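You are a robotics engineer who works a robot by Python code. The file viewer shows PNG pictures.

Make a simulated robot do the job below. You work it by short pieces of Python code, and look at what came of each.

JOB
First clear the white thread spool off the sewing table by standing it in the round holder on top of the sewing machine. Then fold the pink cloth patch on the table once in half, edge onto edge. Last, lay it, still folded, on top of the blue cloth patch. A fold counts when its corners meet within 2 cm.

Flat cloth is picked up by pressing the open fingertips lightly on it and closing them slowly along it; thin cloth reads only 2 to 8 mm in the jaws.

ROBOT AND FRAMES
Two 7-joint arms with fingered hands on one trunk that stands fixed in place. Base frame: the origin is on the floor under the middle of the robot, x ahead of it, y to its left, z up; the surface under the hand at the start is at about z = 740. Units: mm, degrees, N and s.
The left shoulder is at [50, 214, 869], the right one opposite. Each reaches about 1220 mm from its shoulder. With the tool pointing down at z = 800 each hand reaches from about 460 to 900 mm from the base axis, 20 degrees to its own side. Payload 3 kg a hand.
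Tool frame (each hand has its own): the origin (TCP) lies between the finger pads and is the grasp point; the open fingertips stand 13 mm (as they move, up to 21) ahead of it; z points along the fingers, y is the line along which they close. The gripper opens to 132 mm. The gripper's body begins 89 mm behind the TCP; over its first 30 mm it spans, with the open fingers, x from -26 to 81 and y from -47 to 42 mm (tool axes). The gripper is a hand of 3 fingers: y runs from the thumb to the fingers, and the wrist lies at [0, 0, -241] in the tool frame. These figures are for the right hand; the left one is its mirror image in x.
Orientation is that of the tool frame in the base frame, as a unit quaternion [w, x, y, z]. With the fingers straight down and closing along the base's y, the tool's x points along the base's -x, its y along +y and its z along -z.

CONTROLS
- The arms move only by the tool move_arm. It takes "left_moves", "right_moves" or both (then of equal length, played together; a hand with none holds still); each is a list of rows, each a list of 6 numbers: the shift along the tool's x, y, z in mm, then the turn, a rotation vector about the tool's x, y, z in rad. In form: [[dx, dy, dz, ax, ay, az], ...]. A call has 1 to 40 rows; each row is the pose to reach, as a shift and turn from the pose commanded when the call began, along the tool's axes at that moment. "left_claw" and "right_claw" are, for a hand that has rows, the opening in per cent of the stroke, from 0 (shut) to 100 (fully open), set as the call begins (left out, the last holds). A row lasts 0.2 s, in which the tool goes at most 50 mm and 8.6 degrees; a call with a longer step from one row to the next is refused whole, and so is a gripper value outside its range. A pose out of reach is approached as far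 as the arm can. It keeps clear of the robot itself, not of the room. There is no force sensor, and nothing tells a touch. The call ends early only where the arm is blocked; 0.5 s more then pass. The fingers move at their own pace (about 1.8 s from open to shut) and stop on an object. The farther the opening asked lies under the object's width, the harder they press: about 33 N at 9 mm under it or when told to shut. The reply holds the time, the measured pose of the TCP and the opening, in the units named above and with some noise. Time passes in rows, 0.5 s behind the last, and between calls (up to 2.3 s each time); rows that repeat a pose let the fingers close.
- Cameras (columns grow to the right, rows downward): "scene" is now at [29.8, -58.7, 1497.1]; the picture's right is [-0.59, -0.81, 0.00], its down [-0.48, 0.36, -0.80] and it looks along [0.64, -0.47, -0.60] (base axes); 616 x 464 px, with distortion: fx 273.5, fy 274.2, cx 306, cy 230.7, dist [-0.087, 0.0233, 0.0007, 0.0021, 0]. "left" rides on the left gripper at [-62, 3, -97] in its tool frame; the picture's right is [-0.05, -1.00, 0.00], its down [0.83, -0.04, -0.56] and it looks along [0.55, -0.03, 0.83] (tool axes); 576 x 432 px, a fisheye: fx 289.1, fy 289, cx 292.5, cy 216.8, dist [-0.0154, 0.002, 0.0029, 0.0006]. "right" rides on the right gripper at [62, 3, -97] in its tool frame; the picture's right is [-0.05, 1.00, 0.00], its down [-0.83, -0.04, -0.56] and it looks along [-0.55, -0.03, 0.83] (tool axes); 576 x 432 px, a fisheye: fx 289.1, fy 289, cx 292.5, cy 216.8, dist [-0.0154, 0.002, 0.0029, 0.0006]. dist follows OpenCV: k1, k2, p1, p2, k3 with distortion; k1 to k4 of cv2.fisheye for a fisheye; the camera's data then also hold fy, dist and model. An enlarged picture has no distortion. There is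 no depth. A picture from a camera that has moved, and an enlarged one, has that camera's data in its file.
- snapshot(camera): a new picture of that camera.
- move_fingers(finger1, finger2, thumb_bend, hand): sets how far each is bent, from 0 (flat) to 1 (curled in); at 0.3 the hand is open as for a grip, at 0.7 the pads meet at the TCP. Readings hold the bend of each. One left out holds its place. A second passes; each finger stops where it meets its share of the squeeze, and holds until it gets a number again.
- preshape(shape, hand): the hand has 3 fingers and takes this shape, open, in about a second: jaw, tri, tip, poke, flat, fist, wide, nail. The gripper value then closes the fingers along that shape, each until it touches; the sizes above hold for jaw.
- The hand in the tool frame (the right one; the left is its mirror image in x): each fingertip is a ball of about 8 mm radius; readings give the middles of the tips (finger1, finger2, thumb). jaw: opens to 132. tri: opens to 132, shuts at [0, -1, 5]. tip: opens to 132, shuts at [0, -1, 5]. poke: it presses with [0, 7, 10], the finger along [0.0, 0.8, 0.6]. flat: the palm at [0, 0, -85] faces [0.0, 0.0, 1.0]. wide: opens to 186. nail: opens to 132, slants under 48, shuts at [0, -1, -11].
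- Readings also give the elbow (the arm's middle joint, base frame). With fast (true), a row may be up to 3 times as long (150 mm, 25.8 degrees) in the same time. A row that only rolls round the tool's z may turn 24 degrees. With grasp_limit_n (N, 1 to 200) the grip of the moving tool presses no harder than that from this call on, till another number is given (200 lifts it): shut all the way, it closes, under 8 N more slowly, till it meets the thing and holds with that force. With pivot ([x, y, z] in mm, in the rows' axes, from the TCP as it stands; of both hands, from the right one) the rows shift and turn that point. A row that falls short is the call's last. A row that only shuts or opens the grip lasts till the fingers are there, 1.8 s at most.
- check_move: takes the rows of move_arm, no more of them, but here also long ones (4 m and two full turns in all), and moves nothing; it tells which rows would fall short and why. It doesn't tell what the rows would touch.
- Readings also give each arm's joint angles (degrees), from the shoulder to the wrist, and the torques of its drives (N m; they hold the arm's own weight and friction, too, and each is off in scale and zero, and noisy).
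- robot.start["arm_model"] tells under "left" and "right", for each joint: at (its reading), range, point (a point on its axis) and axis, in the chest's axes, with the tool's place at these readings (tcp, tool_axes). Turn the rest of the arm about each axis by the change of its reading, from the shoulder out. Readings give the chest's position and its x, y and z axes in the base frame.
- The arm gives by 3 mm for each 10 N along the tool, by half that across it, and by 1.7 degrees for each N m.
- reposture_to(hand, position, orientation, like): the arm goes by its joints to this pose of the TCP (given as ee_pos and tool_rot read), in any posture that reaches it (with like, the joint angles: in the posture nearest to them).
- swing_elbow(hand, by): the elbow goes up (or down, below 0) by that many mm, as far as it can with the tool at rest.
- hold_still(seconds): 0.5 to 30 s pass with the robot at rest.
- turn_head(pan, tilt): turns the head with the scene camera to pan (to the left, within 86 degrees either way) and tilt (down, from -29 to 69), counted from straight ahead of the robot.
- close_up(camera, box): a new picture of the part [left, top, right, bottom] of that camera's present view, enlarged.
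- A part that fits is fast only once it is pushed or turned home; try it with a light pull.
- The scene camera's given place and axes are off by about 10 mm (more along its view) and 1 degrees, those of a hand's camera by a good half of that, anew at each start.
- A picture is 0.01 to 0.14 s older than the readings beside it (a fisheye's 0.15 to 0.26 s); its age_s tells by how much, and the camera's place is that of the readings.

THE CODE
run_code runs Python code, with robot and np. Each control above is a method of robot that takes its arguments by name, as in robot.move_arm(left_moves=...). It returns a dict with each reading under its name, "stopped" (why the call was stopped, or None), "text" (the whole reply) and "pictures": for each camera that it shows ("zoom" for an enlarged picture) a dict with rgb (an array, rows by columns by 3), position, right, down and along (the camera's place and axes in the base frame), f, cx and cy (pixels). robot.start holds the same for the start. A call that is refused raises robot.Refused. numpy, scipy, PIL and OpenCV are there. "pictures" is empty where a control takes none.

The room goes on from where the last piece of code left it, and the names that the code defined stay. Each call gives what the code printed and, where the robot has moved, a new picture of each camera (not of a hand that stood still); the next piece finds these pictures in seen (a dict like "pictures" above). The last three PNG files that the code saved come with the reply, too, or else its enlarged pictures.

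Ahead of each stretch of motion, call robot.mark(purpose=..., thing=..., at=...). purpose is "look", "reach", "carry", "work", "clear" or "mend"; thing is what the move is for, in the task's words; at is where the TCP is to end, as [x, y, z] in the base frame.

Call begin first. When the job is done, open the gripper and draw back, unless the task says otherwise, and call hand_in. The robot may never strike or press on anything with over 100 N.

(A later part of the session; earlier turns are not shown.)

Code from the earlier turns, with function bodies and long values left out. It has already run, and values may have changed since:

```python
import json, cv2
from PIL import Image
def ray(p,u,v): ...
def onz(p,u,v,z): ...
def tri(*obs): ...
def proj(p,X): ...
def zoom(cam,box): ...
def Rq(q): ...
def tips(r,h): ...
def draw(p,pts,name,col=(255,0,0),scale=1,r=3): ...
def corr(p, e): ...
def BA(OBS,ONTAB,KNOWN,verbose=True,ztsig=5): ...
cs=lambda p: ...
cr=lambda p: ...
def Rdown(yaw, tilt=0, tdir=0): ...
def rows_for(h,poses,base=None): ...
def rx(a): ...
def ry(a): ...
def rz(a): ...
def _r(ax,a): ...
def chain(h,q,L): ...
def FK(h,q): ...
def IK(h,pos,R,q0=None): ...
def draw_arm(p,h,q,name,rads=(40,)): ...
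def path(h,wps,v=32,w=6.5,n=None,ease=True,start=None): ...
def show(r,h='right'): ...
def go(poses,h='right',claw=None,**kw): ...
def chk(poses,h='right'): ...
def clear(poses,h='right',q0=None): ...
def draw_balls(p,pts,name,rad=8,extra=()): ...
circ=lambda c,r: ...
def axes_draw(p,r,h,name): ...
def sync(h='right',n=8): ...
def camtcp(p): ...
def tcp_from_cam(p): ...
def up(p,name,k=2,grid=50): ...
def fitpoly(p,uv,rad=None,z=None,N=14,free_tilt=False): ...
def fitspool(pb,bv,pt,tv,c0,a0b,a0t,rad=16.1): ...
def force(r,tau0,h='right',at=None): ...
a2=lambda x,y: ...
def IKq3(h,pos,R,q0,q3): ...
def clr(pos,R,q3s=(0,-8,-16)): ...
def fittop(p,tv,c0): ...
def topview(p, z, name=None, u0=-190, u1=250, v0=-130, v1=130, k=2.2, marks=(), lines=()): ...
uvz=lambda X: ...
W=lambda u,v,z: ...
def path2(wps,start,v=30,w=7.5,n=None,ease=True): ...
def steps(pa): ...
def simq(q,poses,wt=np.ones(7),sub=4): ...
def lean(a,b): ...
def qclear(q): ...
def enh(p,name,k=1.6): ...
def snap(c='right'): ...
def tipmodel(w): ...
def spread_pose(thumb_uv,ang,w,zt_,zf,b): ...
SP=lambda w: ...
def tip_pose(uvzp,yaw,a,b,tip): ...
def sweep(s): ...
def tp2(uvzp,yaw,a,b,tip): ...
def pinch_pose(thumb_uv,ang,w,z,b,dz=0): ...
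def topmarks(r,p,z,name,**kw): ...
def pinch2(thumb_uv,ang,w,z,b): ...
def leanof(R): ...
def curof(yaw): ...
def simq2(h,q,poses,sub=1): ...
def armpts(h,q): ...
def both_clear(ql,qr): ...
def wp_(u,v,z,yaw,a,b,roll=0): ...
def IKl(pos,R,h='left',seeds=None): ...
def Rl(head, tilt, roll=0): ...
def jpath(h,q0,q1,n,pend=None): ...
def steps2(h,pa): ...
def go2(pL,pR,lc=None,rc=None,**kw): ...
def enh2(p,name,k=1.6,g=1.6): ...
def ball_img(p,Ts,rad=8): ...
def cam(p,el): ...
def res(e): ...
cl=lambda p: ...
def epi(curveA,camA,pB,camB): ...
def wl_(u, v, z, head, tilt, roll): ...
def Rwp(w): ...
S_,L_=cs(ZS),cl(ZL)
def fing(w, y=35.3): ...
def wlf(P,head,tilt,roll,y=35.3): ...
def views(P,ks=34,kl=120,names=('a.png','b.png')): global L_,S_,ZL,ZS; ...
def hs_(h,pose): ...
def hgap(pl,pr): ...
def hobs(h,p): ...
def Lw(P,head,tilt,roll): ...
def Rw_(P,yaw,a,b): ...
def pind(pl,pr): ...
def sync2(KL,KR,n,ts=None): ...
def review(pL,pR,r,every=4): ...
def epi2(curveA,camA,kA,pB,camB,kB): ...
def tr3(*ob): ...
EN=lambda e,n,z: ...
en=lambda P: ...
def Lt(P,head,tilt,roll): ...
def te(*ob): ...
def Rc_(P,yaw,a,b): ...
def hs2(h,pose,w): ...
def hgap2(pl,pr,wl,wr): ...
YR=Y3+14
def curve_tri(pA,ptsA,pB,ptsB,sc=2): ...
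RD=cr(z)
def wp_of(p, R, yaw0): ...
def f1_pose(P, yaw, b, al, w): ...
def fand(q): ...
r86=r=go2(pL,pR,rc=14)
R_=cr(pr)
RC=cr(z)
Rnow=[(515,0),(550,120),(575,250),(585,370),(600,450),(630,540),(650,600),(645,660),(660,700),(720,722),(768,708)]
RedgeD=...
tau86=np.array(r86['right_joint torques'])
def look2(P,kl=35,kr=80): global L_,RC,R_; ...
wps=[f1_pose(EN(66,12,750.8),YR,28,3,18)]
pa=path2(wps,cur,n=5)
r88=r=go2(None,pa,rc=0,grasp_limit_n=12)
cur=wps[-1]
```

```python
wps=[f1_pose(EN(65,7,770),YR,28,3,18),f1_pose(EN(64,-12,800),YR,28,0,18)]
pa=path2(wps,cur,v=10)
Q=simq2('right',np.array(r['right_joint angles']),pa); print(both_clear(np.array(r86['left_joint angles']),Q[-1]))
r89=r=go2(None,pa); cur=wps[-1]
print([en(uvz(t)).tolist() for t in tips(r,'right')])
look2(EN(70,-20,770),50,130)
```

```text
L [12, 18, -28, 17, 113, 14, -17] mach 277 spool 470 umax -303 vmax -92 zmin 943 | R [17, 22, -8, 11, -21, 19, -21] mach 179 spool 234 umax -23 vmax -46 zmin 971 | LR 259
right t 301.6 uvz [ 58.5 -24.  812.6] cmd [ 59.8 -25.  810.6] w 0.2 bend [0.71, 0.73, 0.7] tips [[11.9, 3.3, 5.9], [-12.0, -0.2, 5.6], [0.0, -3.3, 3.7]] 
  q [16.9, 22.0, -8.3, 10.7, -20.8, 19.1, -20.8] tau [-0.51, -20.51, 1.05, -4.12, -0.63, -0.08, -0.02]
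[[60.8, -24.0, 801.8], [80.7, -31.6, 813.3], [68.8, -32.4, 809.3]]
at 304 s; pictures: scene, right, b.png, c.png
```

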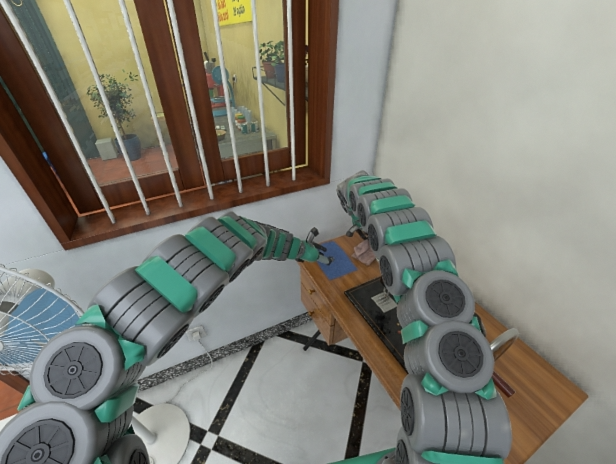

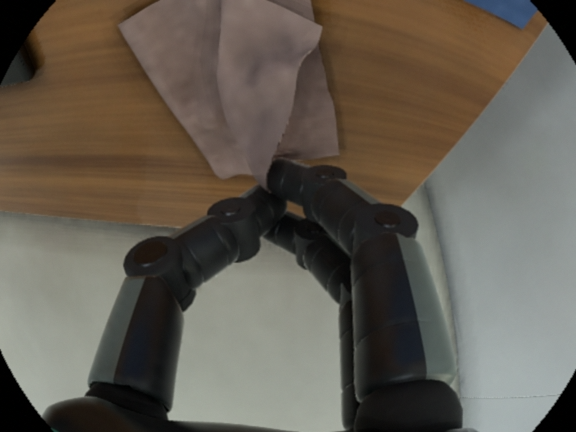

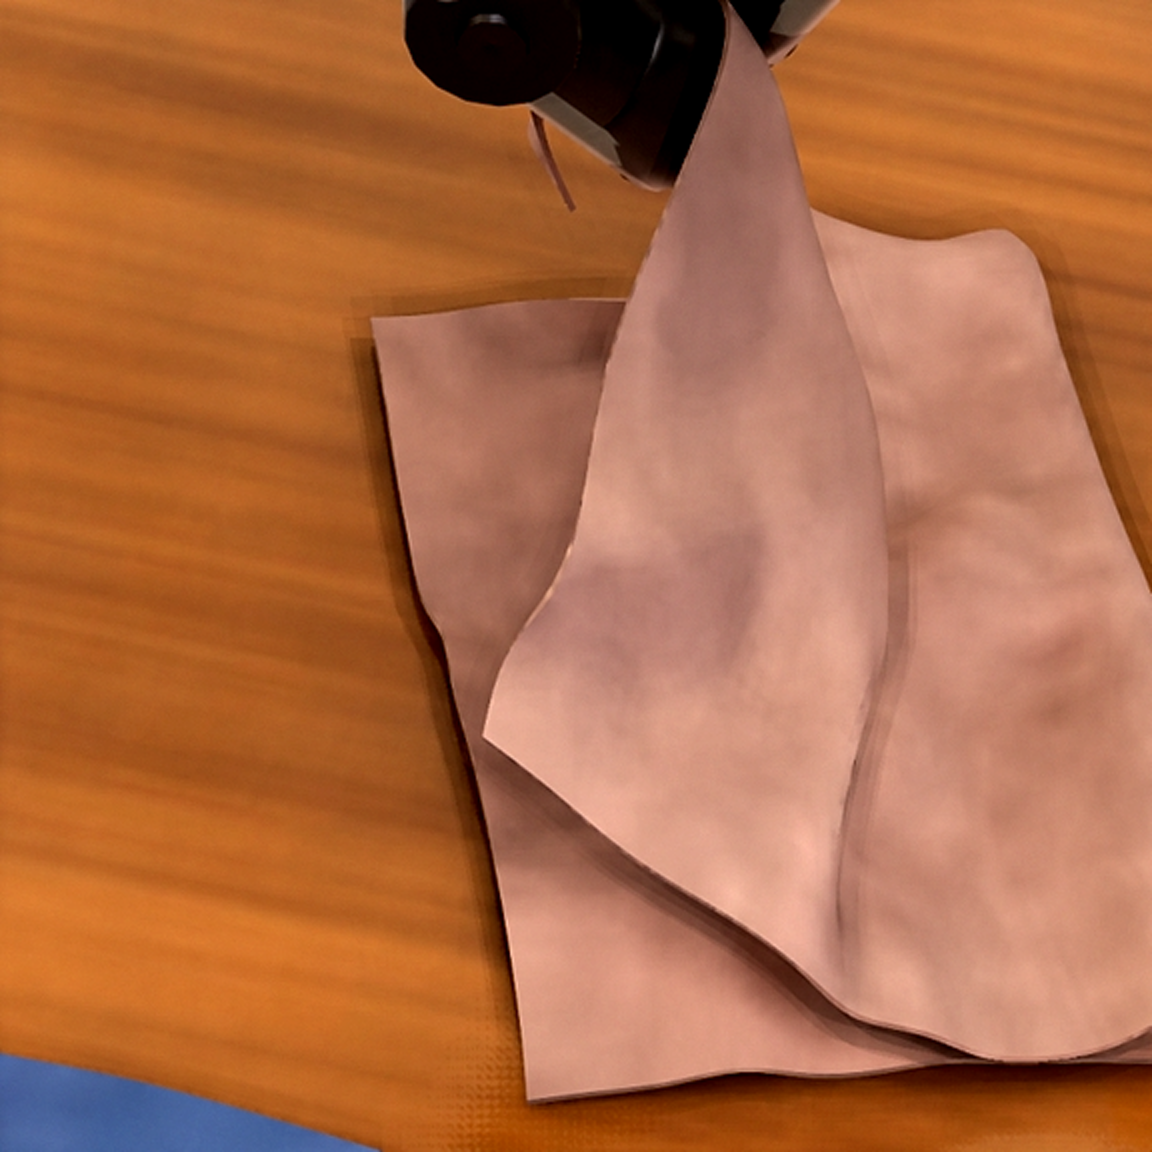

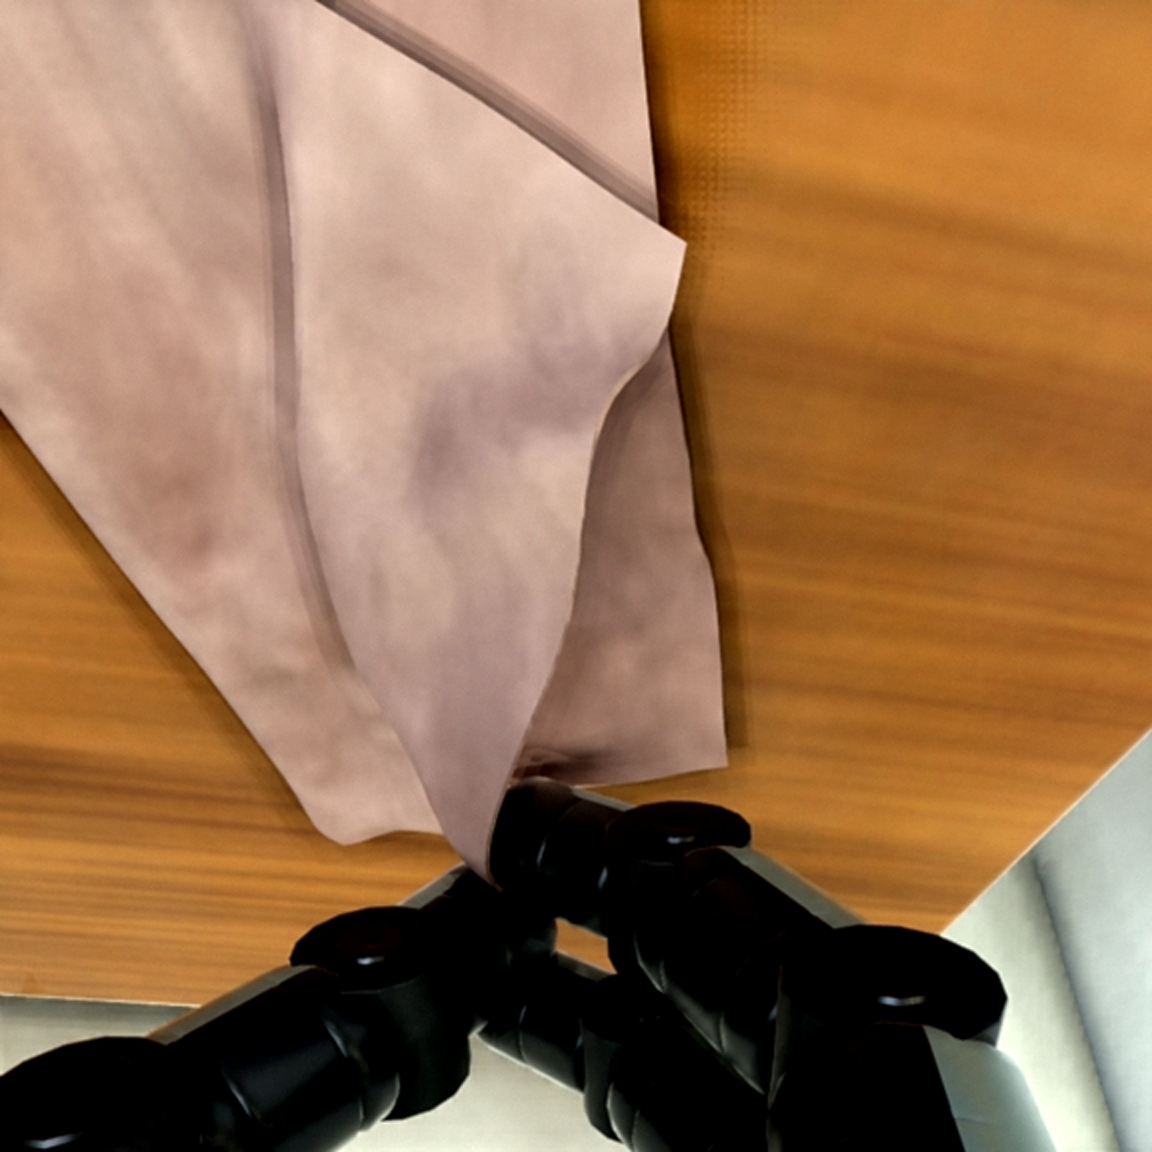

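```python
L1=L_
views(EN(85,-15,785),12,25); z=zoom('right',[250,130,330,210]); im=z['rgb'].astype(float); Image.fromarray(cv2.resize(np.clip(255*(im/255)**0.55,0,255).astype(np.uint8),None,fx=2,fy=2,interpolation=cv2.INTER_CUBIC)).save('c.png'); RE=cr(z)
print('p3',te((L1,242,368),(RC,343,121)))
print('p4',en(uvz(onz(L1,264,551,741))),'p1',en(uvz(onz(RC,363,383,741))),en(uvz(onz(L1,186,159,741))))
for z_ in (770,780,790,800): print(en(uvz(onz(L1,287,105,z_))),proj(RE,onz(L1,287,105,z_))*2)
```

```text
p3 (array([ 15.6,   3.7, 772.6]), [0.2, 0.2])
p4 [ -2.4   3.2 741. ] p1 [127.3  -1.  741. ] [131.7  -2.9 741. ]
[100.1 -24.  770. ] [[704.  595.5]]
[ 82.9 -20.4 780. ] [[701.6 521. ]]
[ 65.8 -16.8 790. ] [[698.5 422.2]]
[ 48.6 -13.2 800. ] [[694.2 284.9]]
at 309 s; pictures: a.png, b.png, c.png
```

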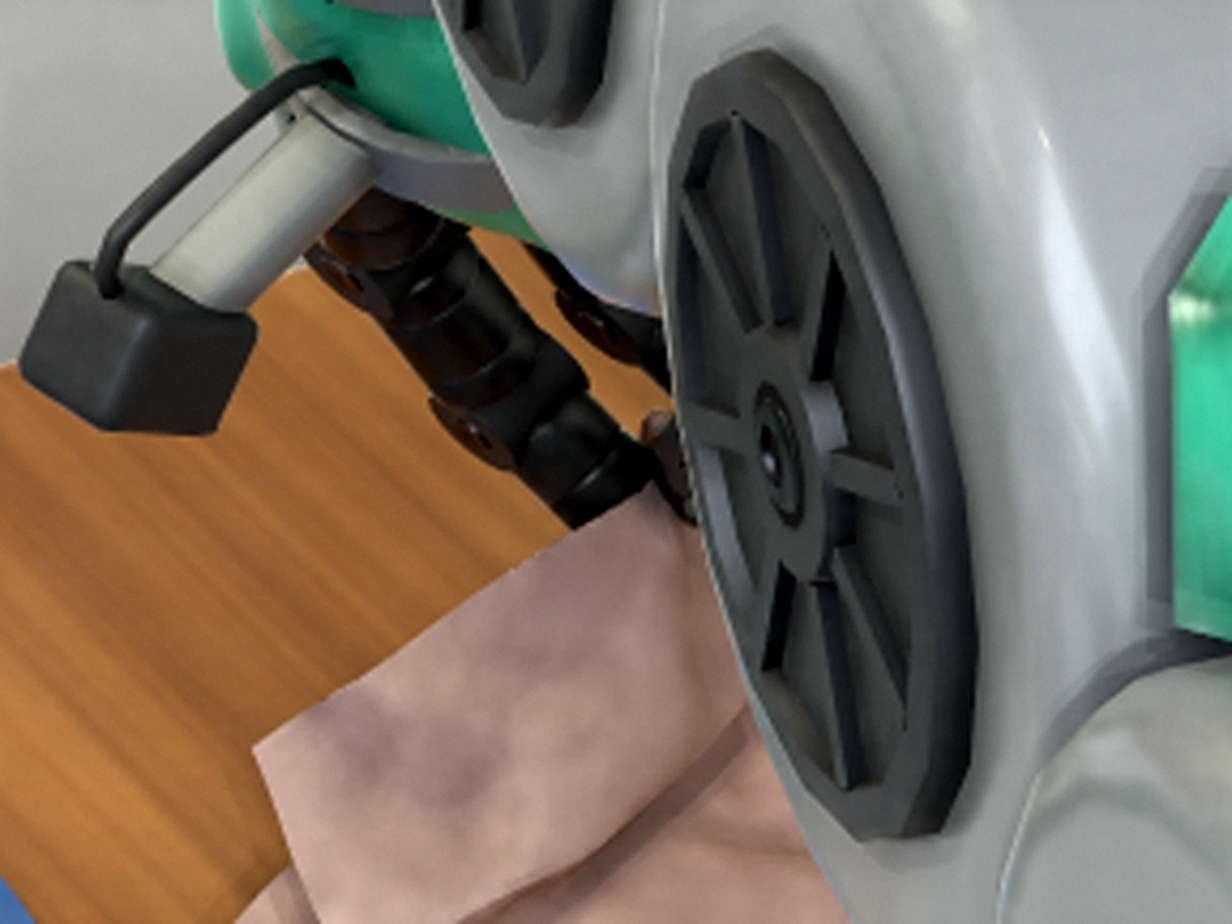

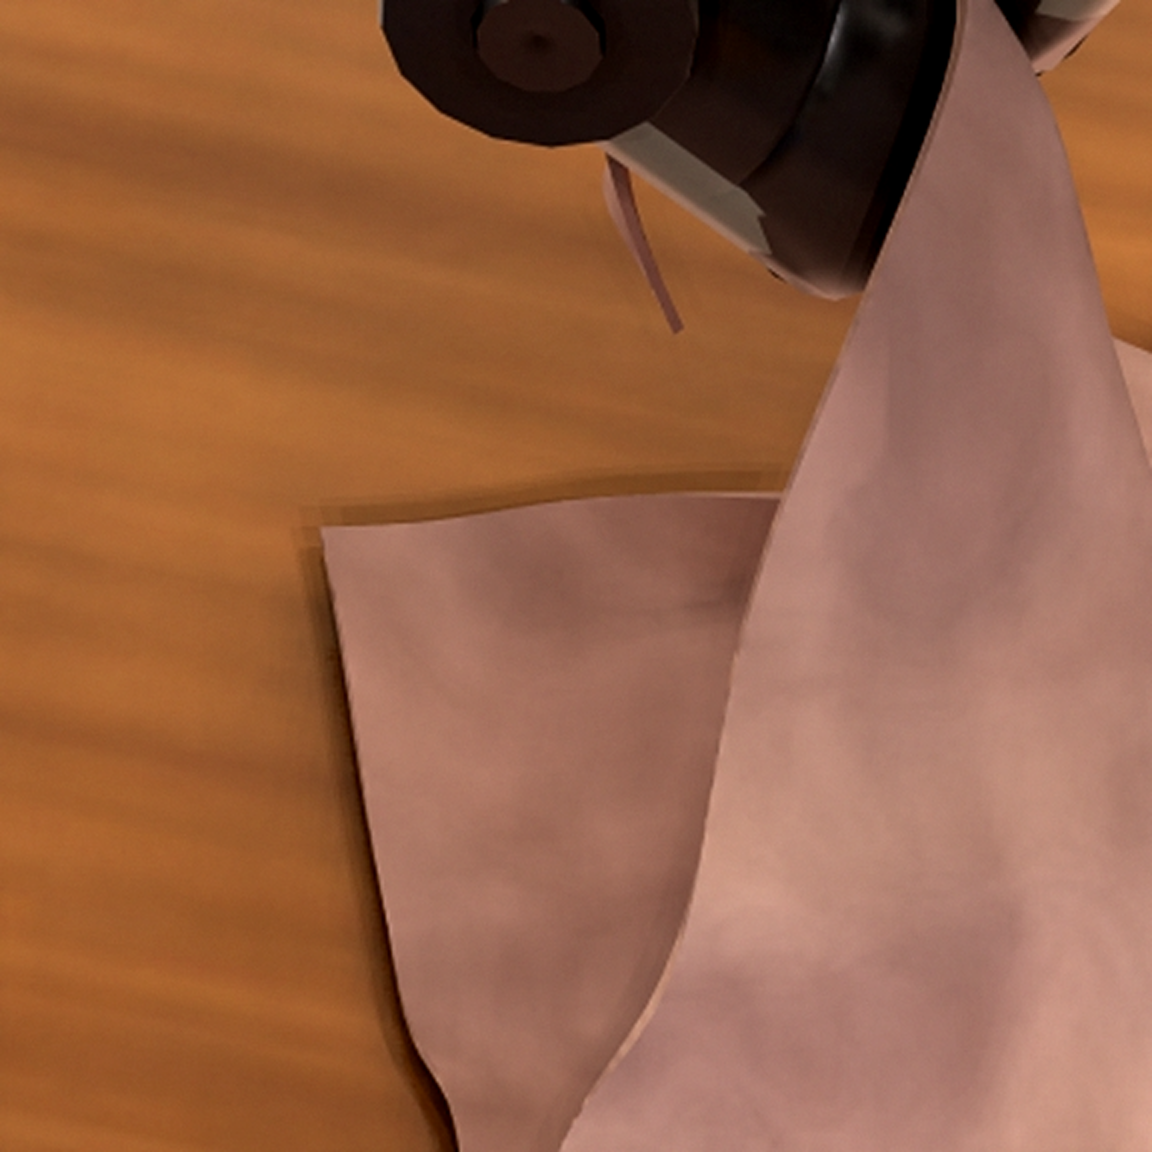

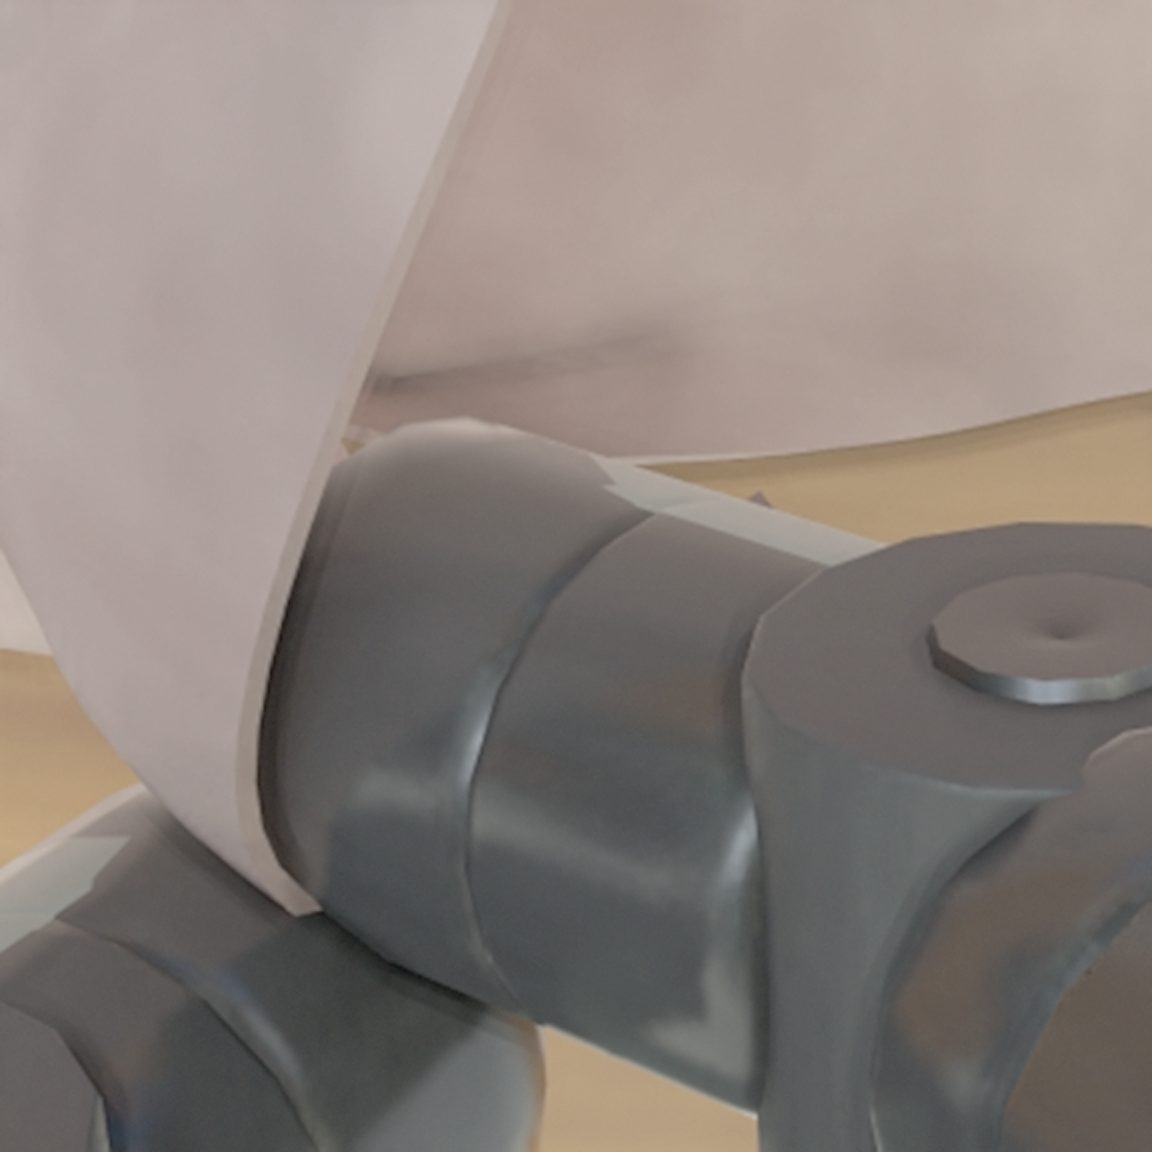

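```python
print('tip',te((L_,340,165),(RE,381,246)))
PINC=np.array([6,0,4.8])
def Rp_(P,yaw,tilt,tdir):
    R=Rdown(yaw,tilt,tdir); return (W(*P)-R@PINC,yaw,tilt,tdir,0)
Pn=en(uvz(cur[0]+Rwp(cur)@PINC)); print(Pn,cur)
qR=np.array(r['right_joint angles']); qL=np.array(r86['left_joint angles'])
for yaw,tilt,td in ((-16,10,-20),(-16,12,-30),(-26,10,-13)):
    mid=Rp_(EN(67,-28,804),(cur[1]+yaw)/2,(cur[2]+tilt)/2,-48)
    w=Rp_(EN(68,-27,802),yaw,tilt,td)
    pa=path2([mid,w],cur,v=10,w=7); Q=simq2('right',qR,pa); print(len(pa),both_clear(qL,Q[-1]),robot.check_move(right_moves=rows_for('right',pa))['text'].split('\n')[0])
    print('   cam uvz',uvz(w[0]+Rwp(w)@np.array([62,3,-97])).round(),'pin dev',max(np.linalg.norm(p+R@PINC-W(*EN(67,-28,804))) for p,R in pa).round(1))
```

```text
tip (array([ 76.7, -17.9, 784. ]), [0.9, 0.9])
[ 65.5 -29.6 803.5] (array([ 843.7, -421.8,  810.6]), 29.299999999999997, 27.999999999999996, -60.7, 0)
10 L [12, 18, -28, 17, 113, 14, -17] mach 277 spool 470 umax -303 vmax -92 zmin 943 | R [11, 24, 3, 6, -2, 25, 1] mach 173 spool 195 umax 44 vmax -52 zmin 985 | LR 346 every row is in reach
   cam uvz [  2.  -5. 902.] pin dev 2.4
10 L [12, 18, -28, 17, 113, 14, -17] mach 277 spool 470 umax -303 vmax -92 zmin 943 | R [11, 24, 2, 7, -5, 23, 3] mach 179 spool 205 umax 36 vmax -53 zmin 984 | LR 341 every row is in reach
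   cam uvz [ -3.  -5. 899.] pin dev 2.4
11 L [12, 18, -28, 17, 113, 14, -17] mach 277 spool 470 umax -303 vmax -92 zmin 943 | R [10, 24, 4, 6, -1, 25, 9] mach 173 spool 196 umax 47 vmax -55 zmin 985 | LR 345 every row is in reach
   cam uvz [  9.   1. 905.] pin dev 2.4
at 312 s; pictures: scene
```

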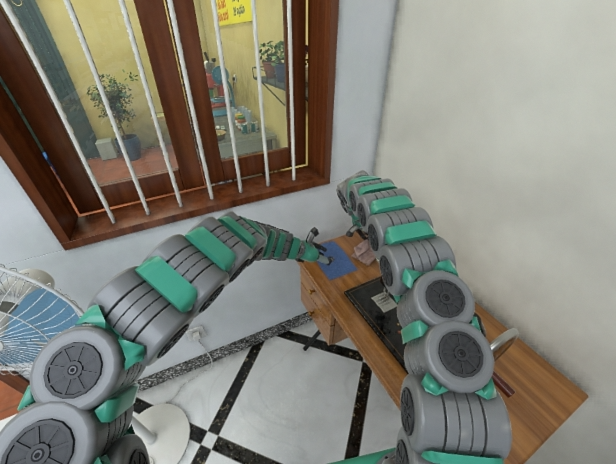

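```python
mid=Rp_(EN(67,-28,804),2,23,-45); w=Rp_(EN(68,-27,803),-24,20,-22)
pa=path2([mid,w],cur,v=10,w=7.5); Q=simq2('right',qR,pa); print(len(pa),np.round(steps2('right',pa),1),both_clear(qL,Q[-1]))
r90=r=go2(None,pa); cur=w
views(EN(75,-25,775),16,45); pr=snap('right'); R_=cr(pr); z=zoom('right',[170,20,400,250]); enh2(z,'c.png',2,1.8); RC=cr(z)
```

```text
10 [0.8 7. ] L [12, 18, -28, 17, 113, 14, -17] mach 277 spool 470 umax -303 vmax -92 zmin 943 | R [11, 21, 2, 12, -5, 16, 12] mach 170 spool 235 umax 24 vmax -77 zmin 978 | LR 327
right t 316.6 uvz [ 60.9 -26.8 808.2] cmd [ 61.7 -27.4 807.4] w 0.2 bend [0.71, 0.73, 0.7] tips [[11.9, 3.3, 5.9], [-12.0, -0.2, 5.6], [0.6, -1.9, 3.9]] 
  q [11.2, 20.9, 2.0, 12.3, -5.5, 16.1, 12.0] tau [-0.47, -22.12, -0.98, -6.14, -0.04, -0.1, -0.01]
at 320 s; pictures: scene, right, a.png, b.png, c.png
```

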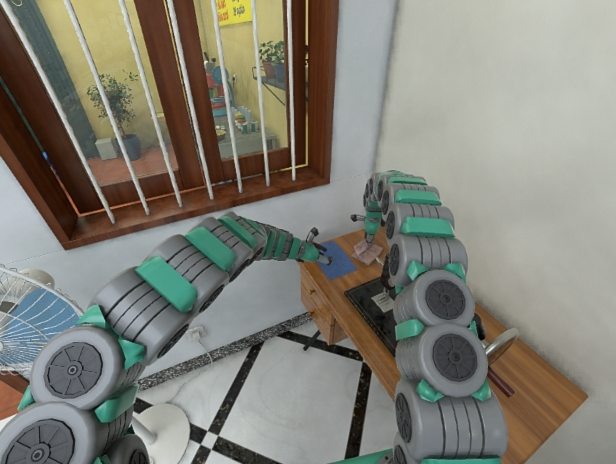

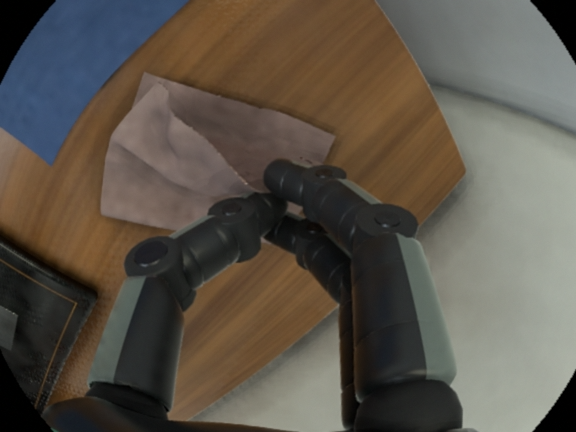

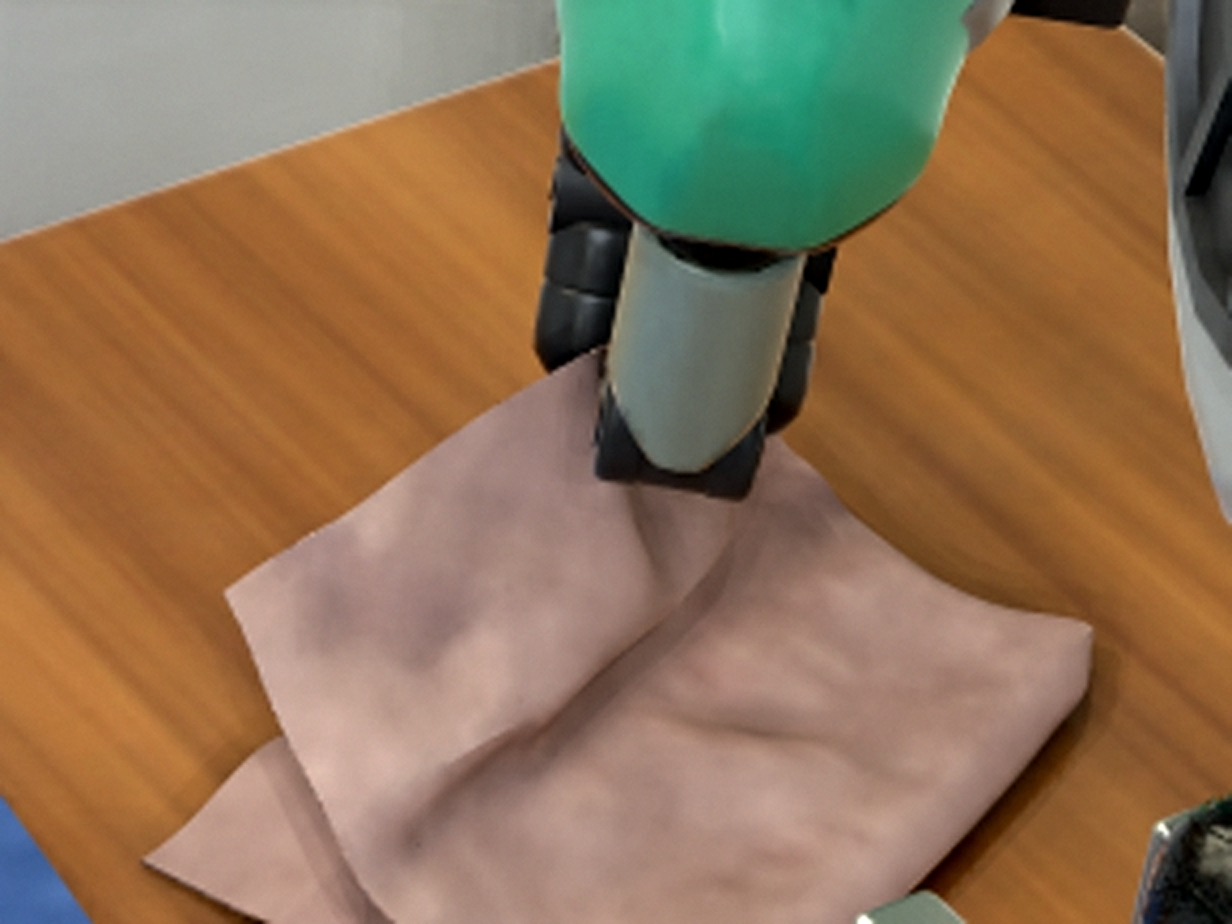

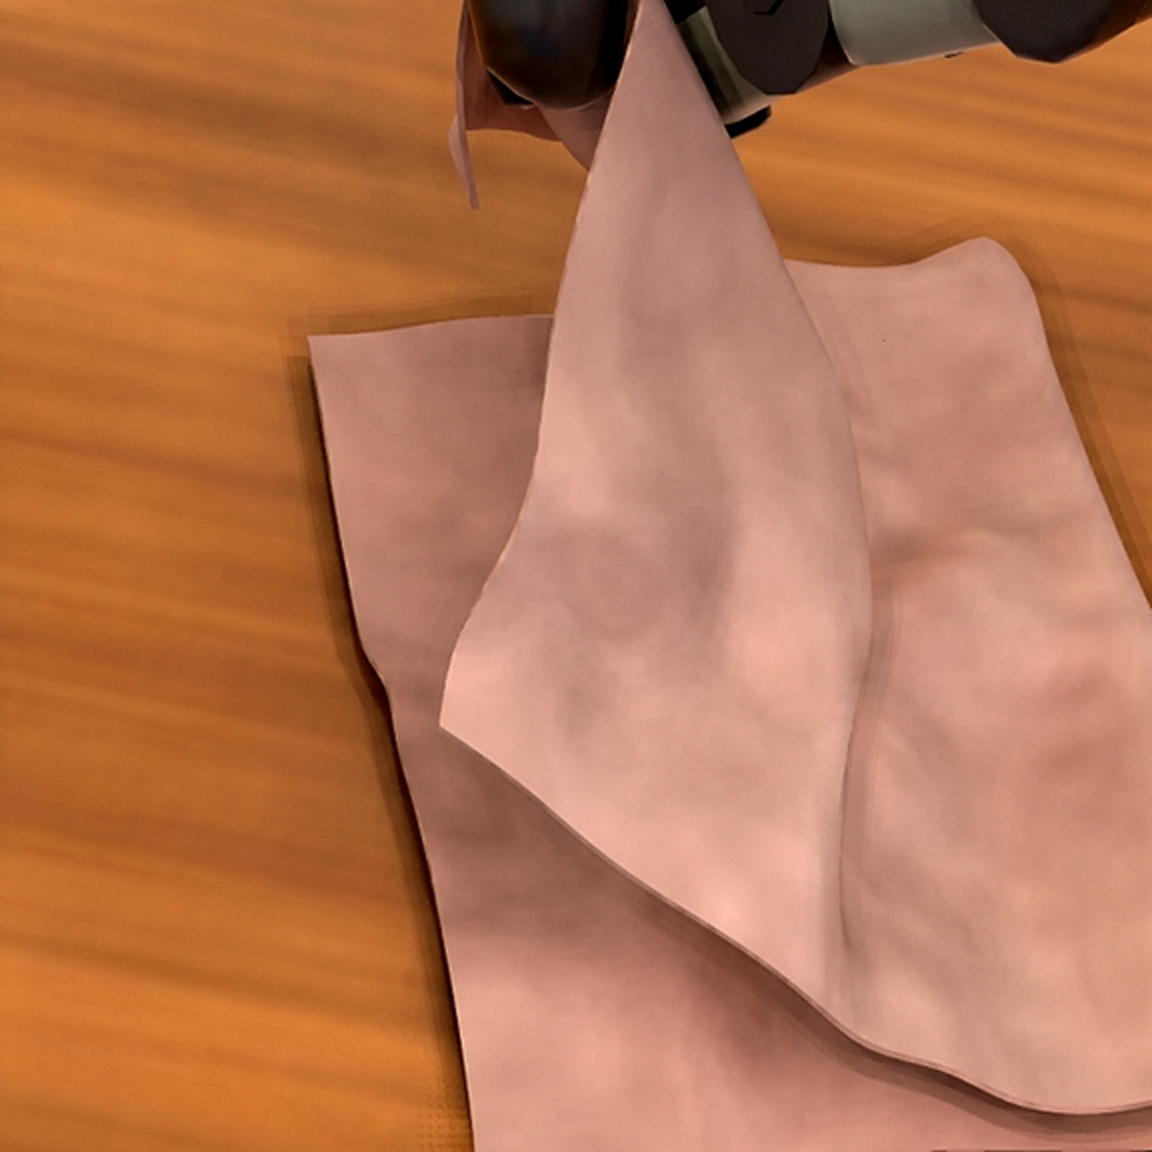

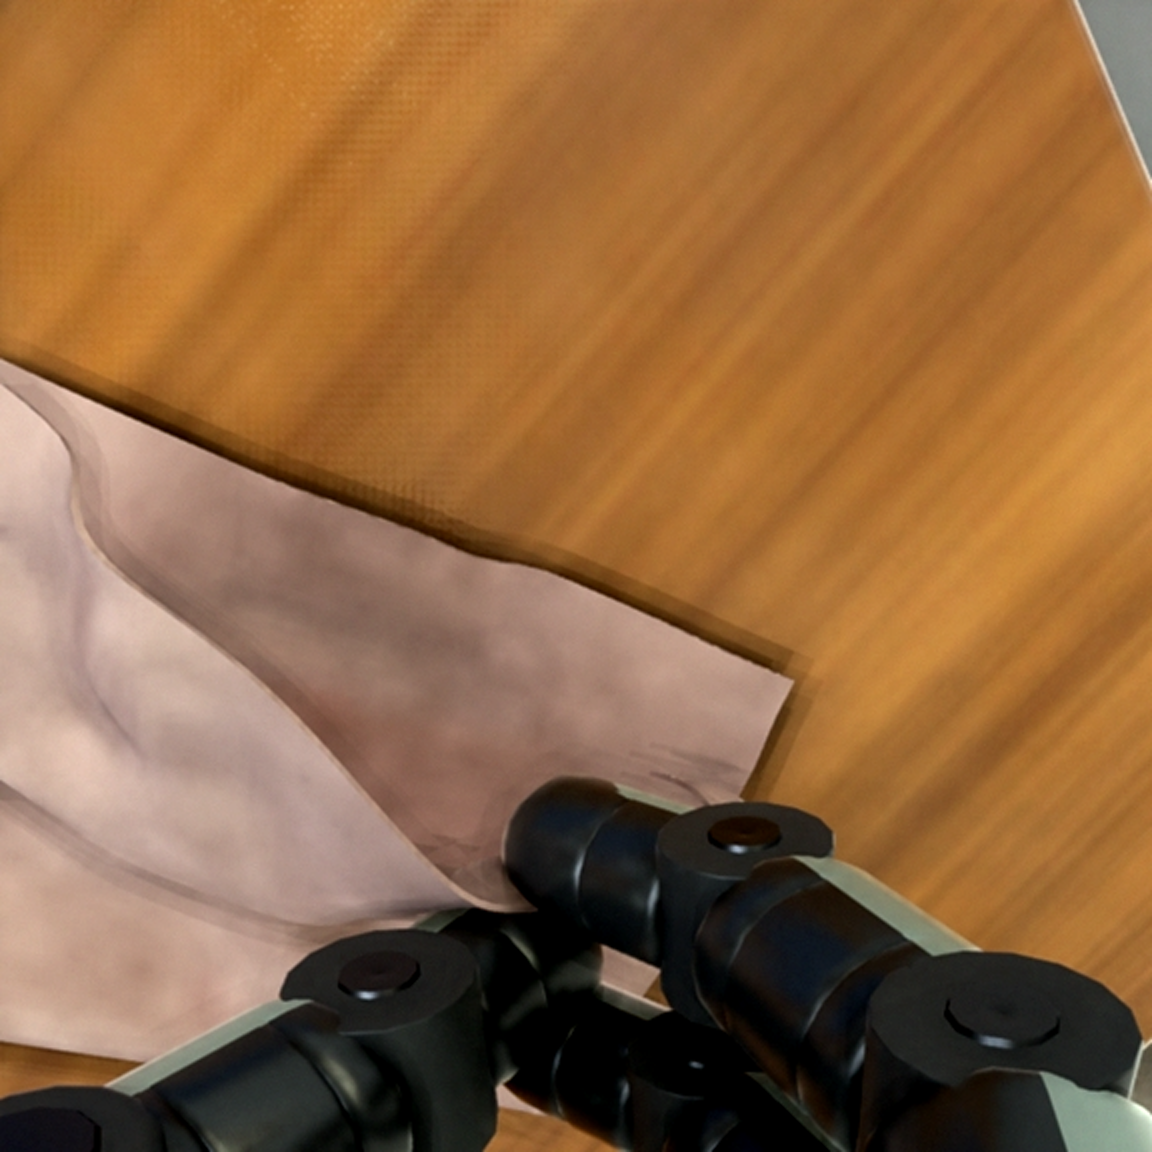

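```python
def gam(z,name,g=0.6,k=2):
    im=z['rgb'].astype(float); Image.fromarray(cv2.resize(np.clip(255*(im/255)**g,0,255).astype(np.uint8),None,fx=k,fy=k,interpolation=cv2.INTER_CUBIC)).save(name)
z=zoom('left',[245,0,305,45]); gam(z,'b.png'); LE=cl(z)
z=zoom('right',[260,125,350,215]); enh2(z,'c.png',2,2.5); RE=cr(z)
pl=snap('left'); gam(pl,'a.png',0.8)
```

```text
at 325 s; pictures: b.png, c.png, a.png
```

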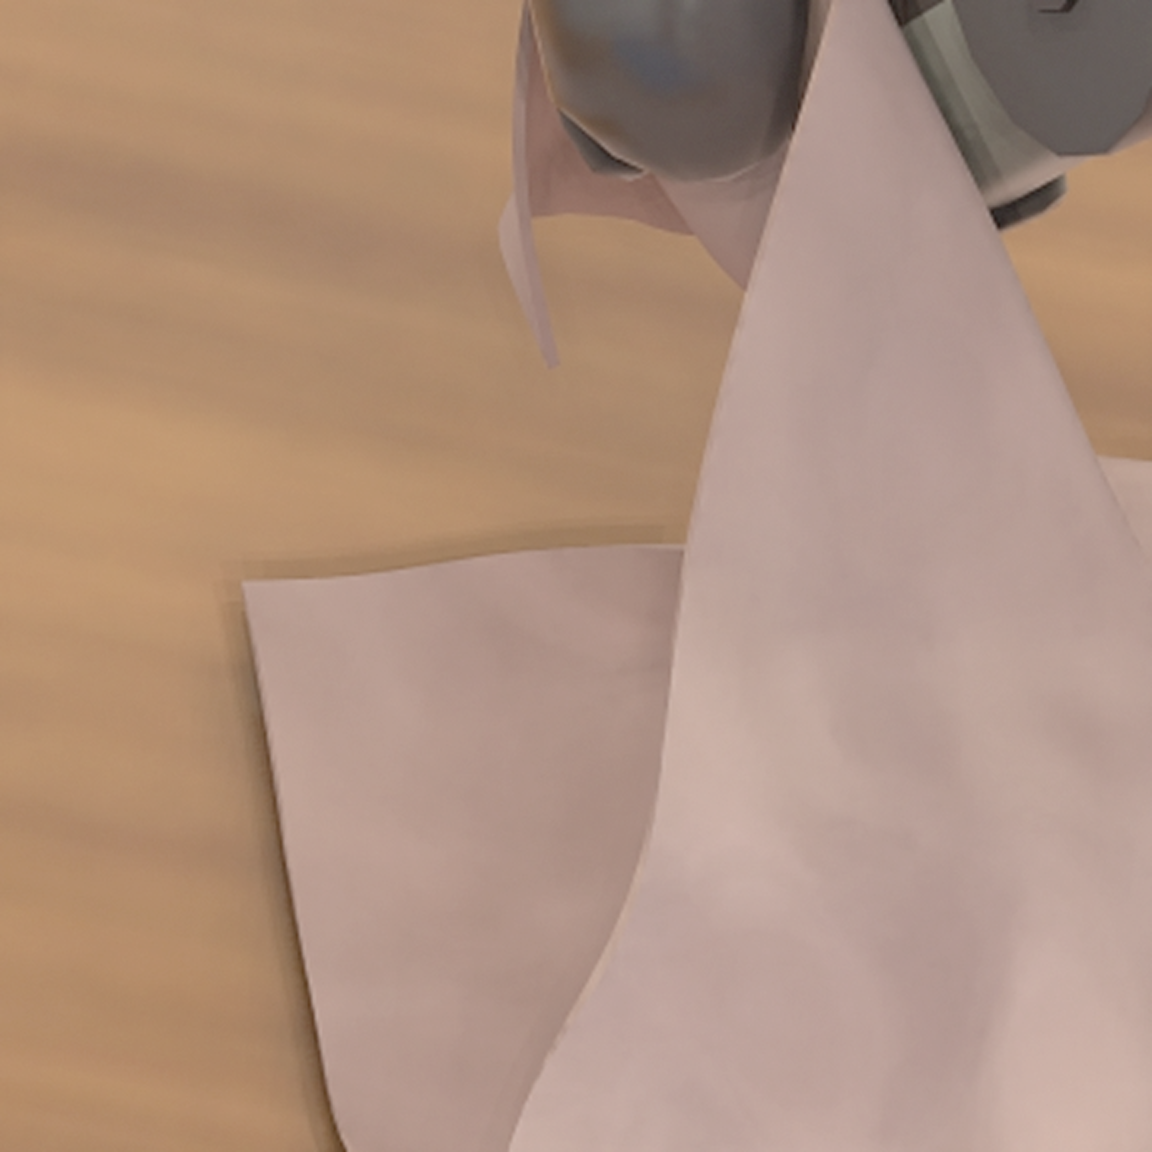

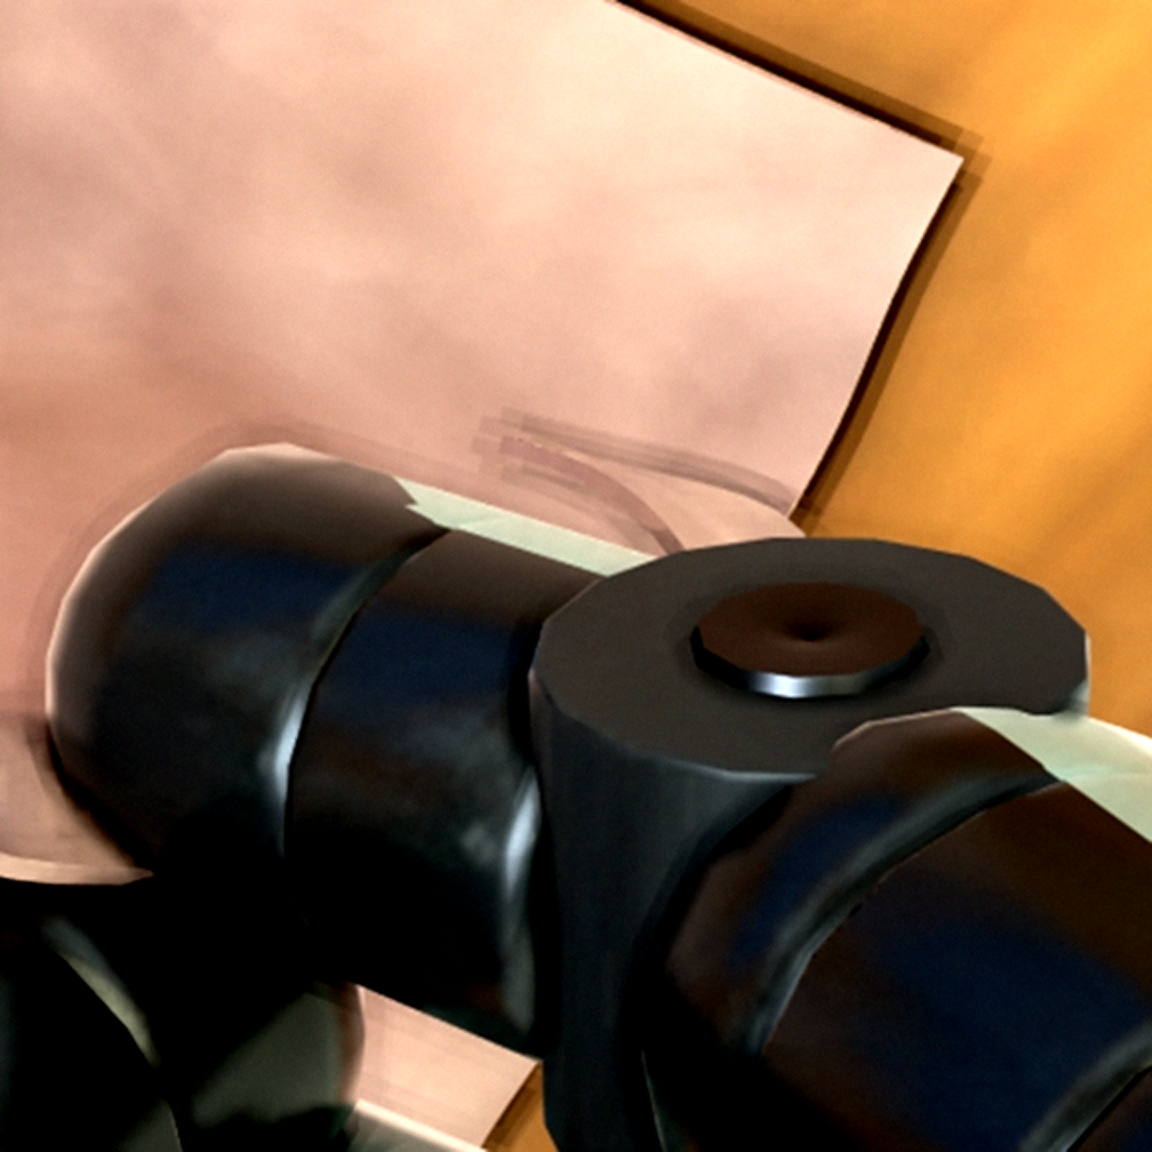

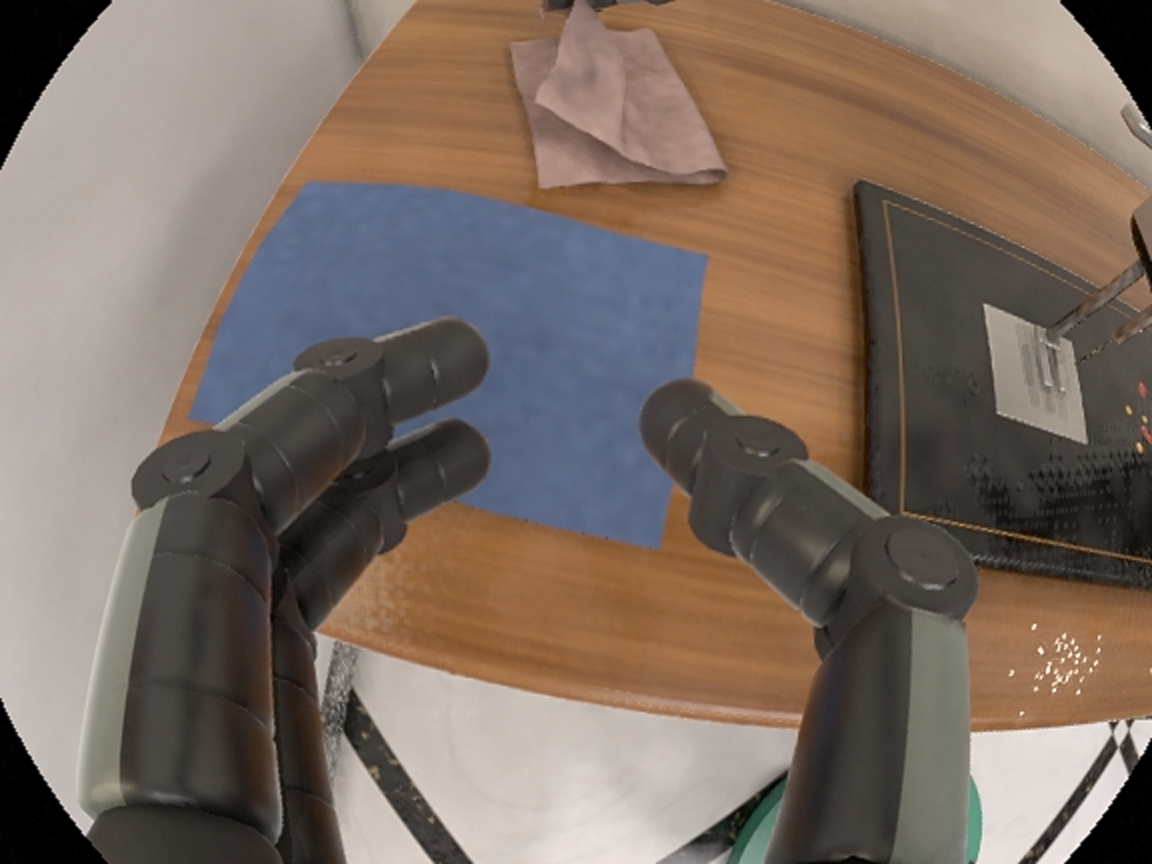

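```python
print('tip',te((LE,276.5,184),(RE,250,222.5)))
mid=Rp_(EN(68,-33,788),-24,15,-20); w=Rp_(EN(68,-38,772),-24,10,-15)
pa=path2([mid,w],cur,v=8,w=5); Q=simq2('right',np.array(r['right_joint angles']),pa); print(len(pa),both_clear(qL,Q[-1]))
r91=r=go2(None,pa); cur=w
views(EN(75,-25,760),12,35); pr=snap('right'); R_=cr(pr); z=zoom('right',[170,60,400,290]); enh2(z,'c.png',2,1.8); RC=cr(z)
```

```text
tip (array([ 85.8, -15.4, 778.7]), [0.6, 0.6])
7 L [12, 18, -28, 17, 113, 14, -17] mach 277 spool 470 umax -303 vmax -92 zmin 943 | R [11, 24, 3, 7, -2, 23, 7] mach 157 spool 191 umax 51 vmax -64 zmin 955 | LR 345
right t 329.1 uvz [ 66.8 -37.3 778.2] cmd [ 67.  -36.7 776.6] w 0.2 bend [0.71, 0.73, 0.7] tips [[11.9, 4.0, 5.6], [-12.0, -0.2, 5.6], [0.6, -1.9, 3.9]] 
  q [11.1, 24.2, 3.2, 7.4, -1.7, 22.5, 7.4] tau [-0.99, -23.22, -0.48, -4.69, -0.01, -0.07, 0.05]
at 329 s; pictures: scene, right, a.png, b.png, c.png
```

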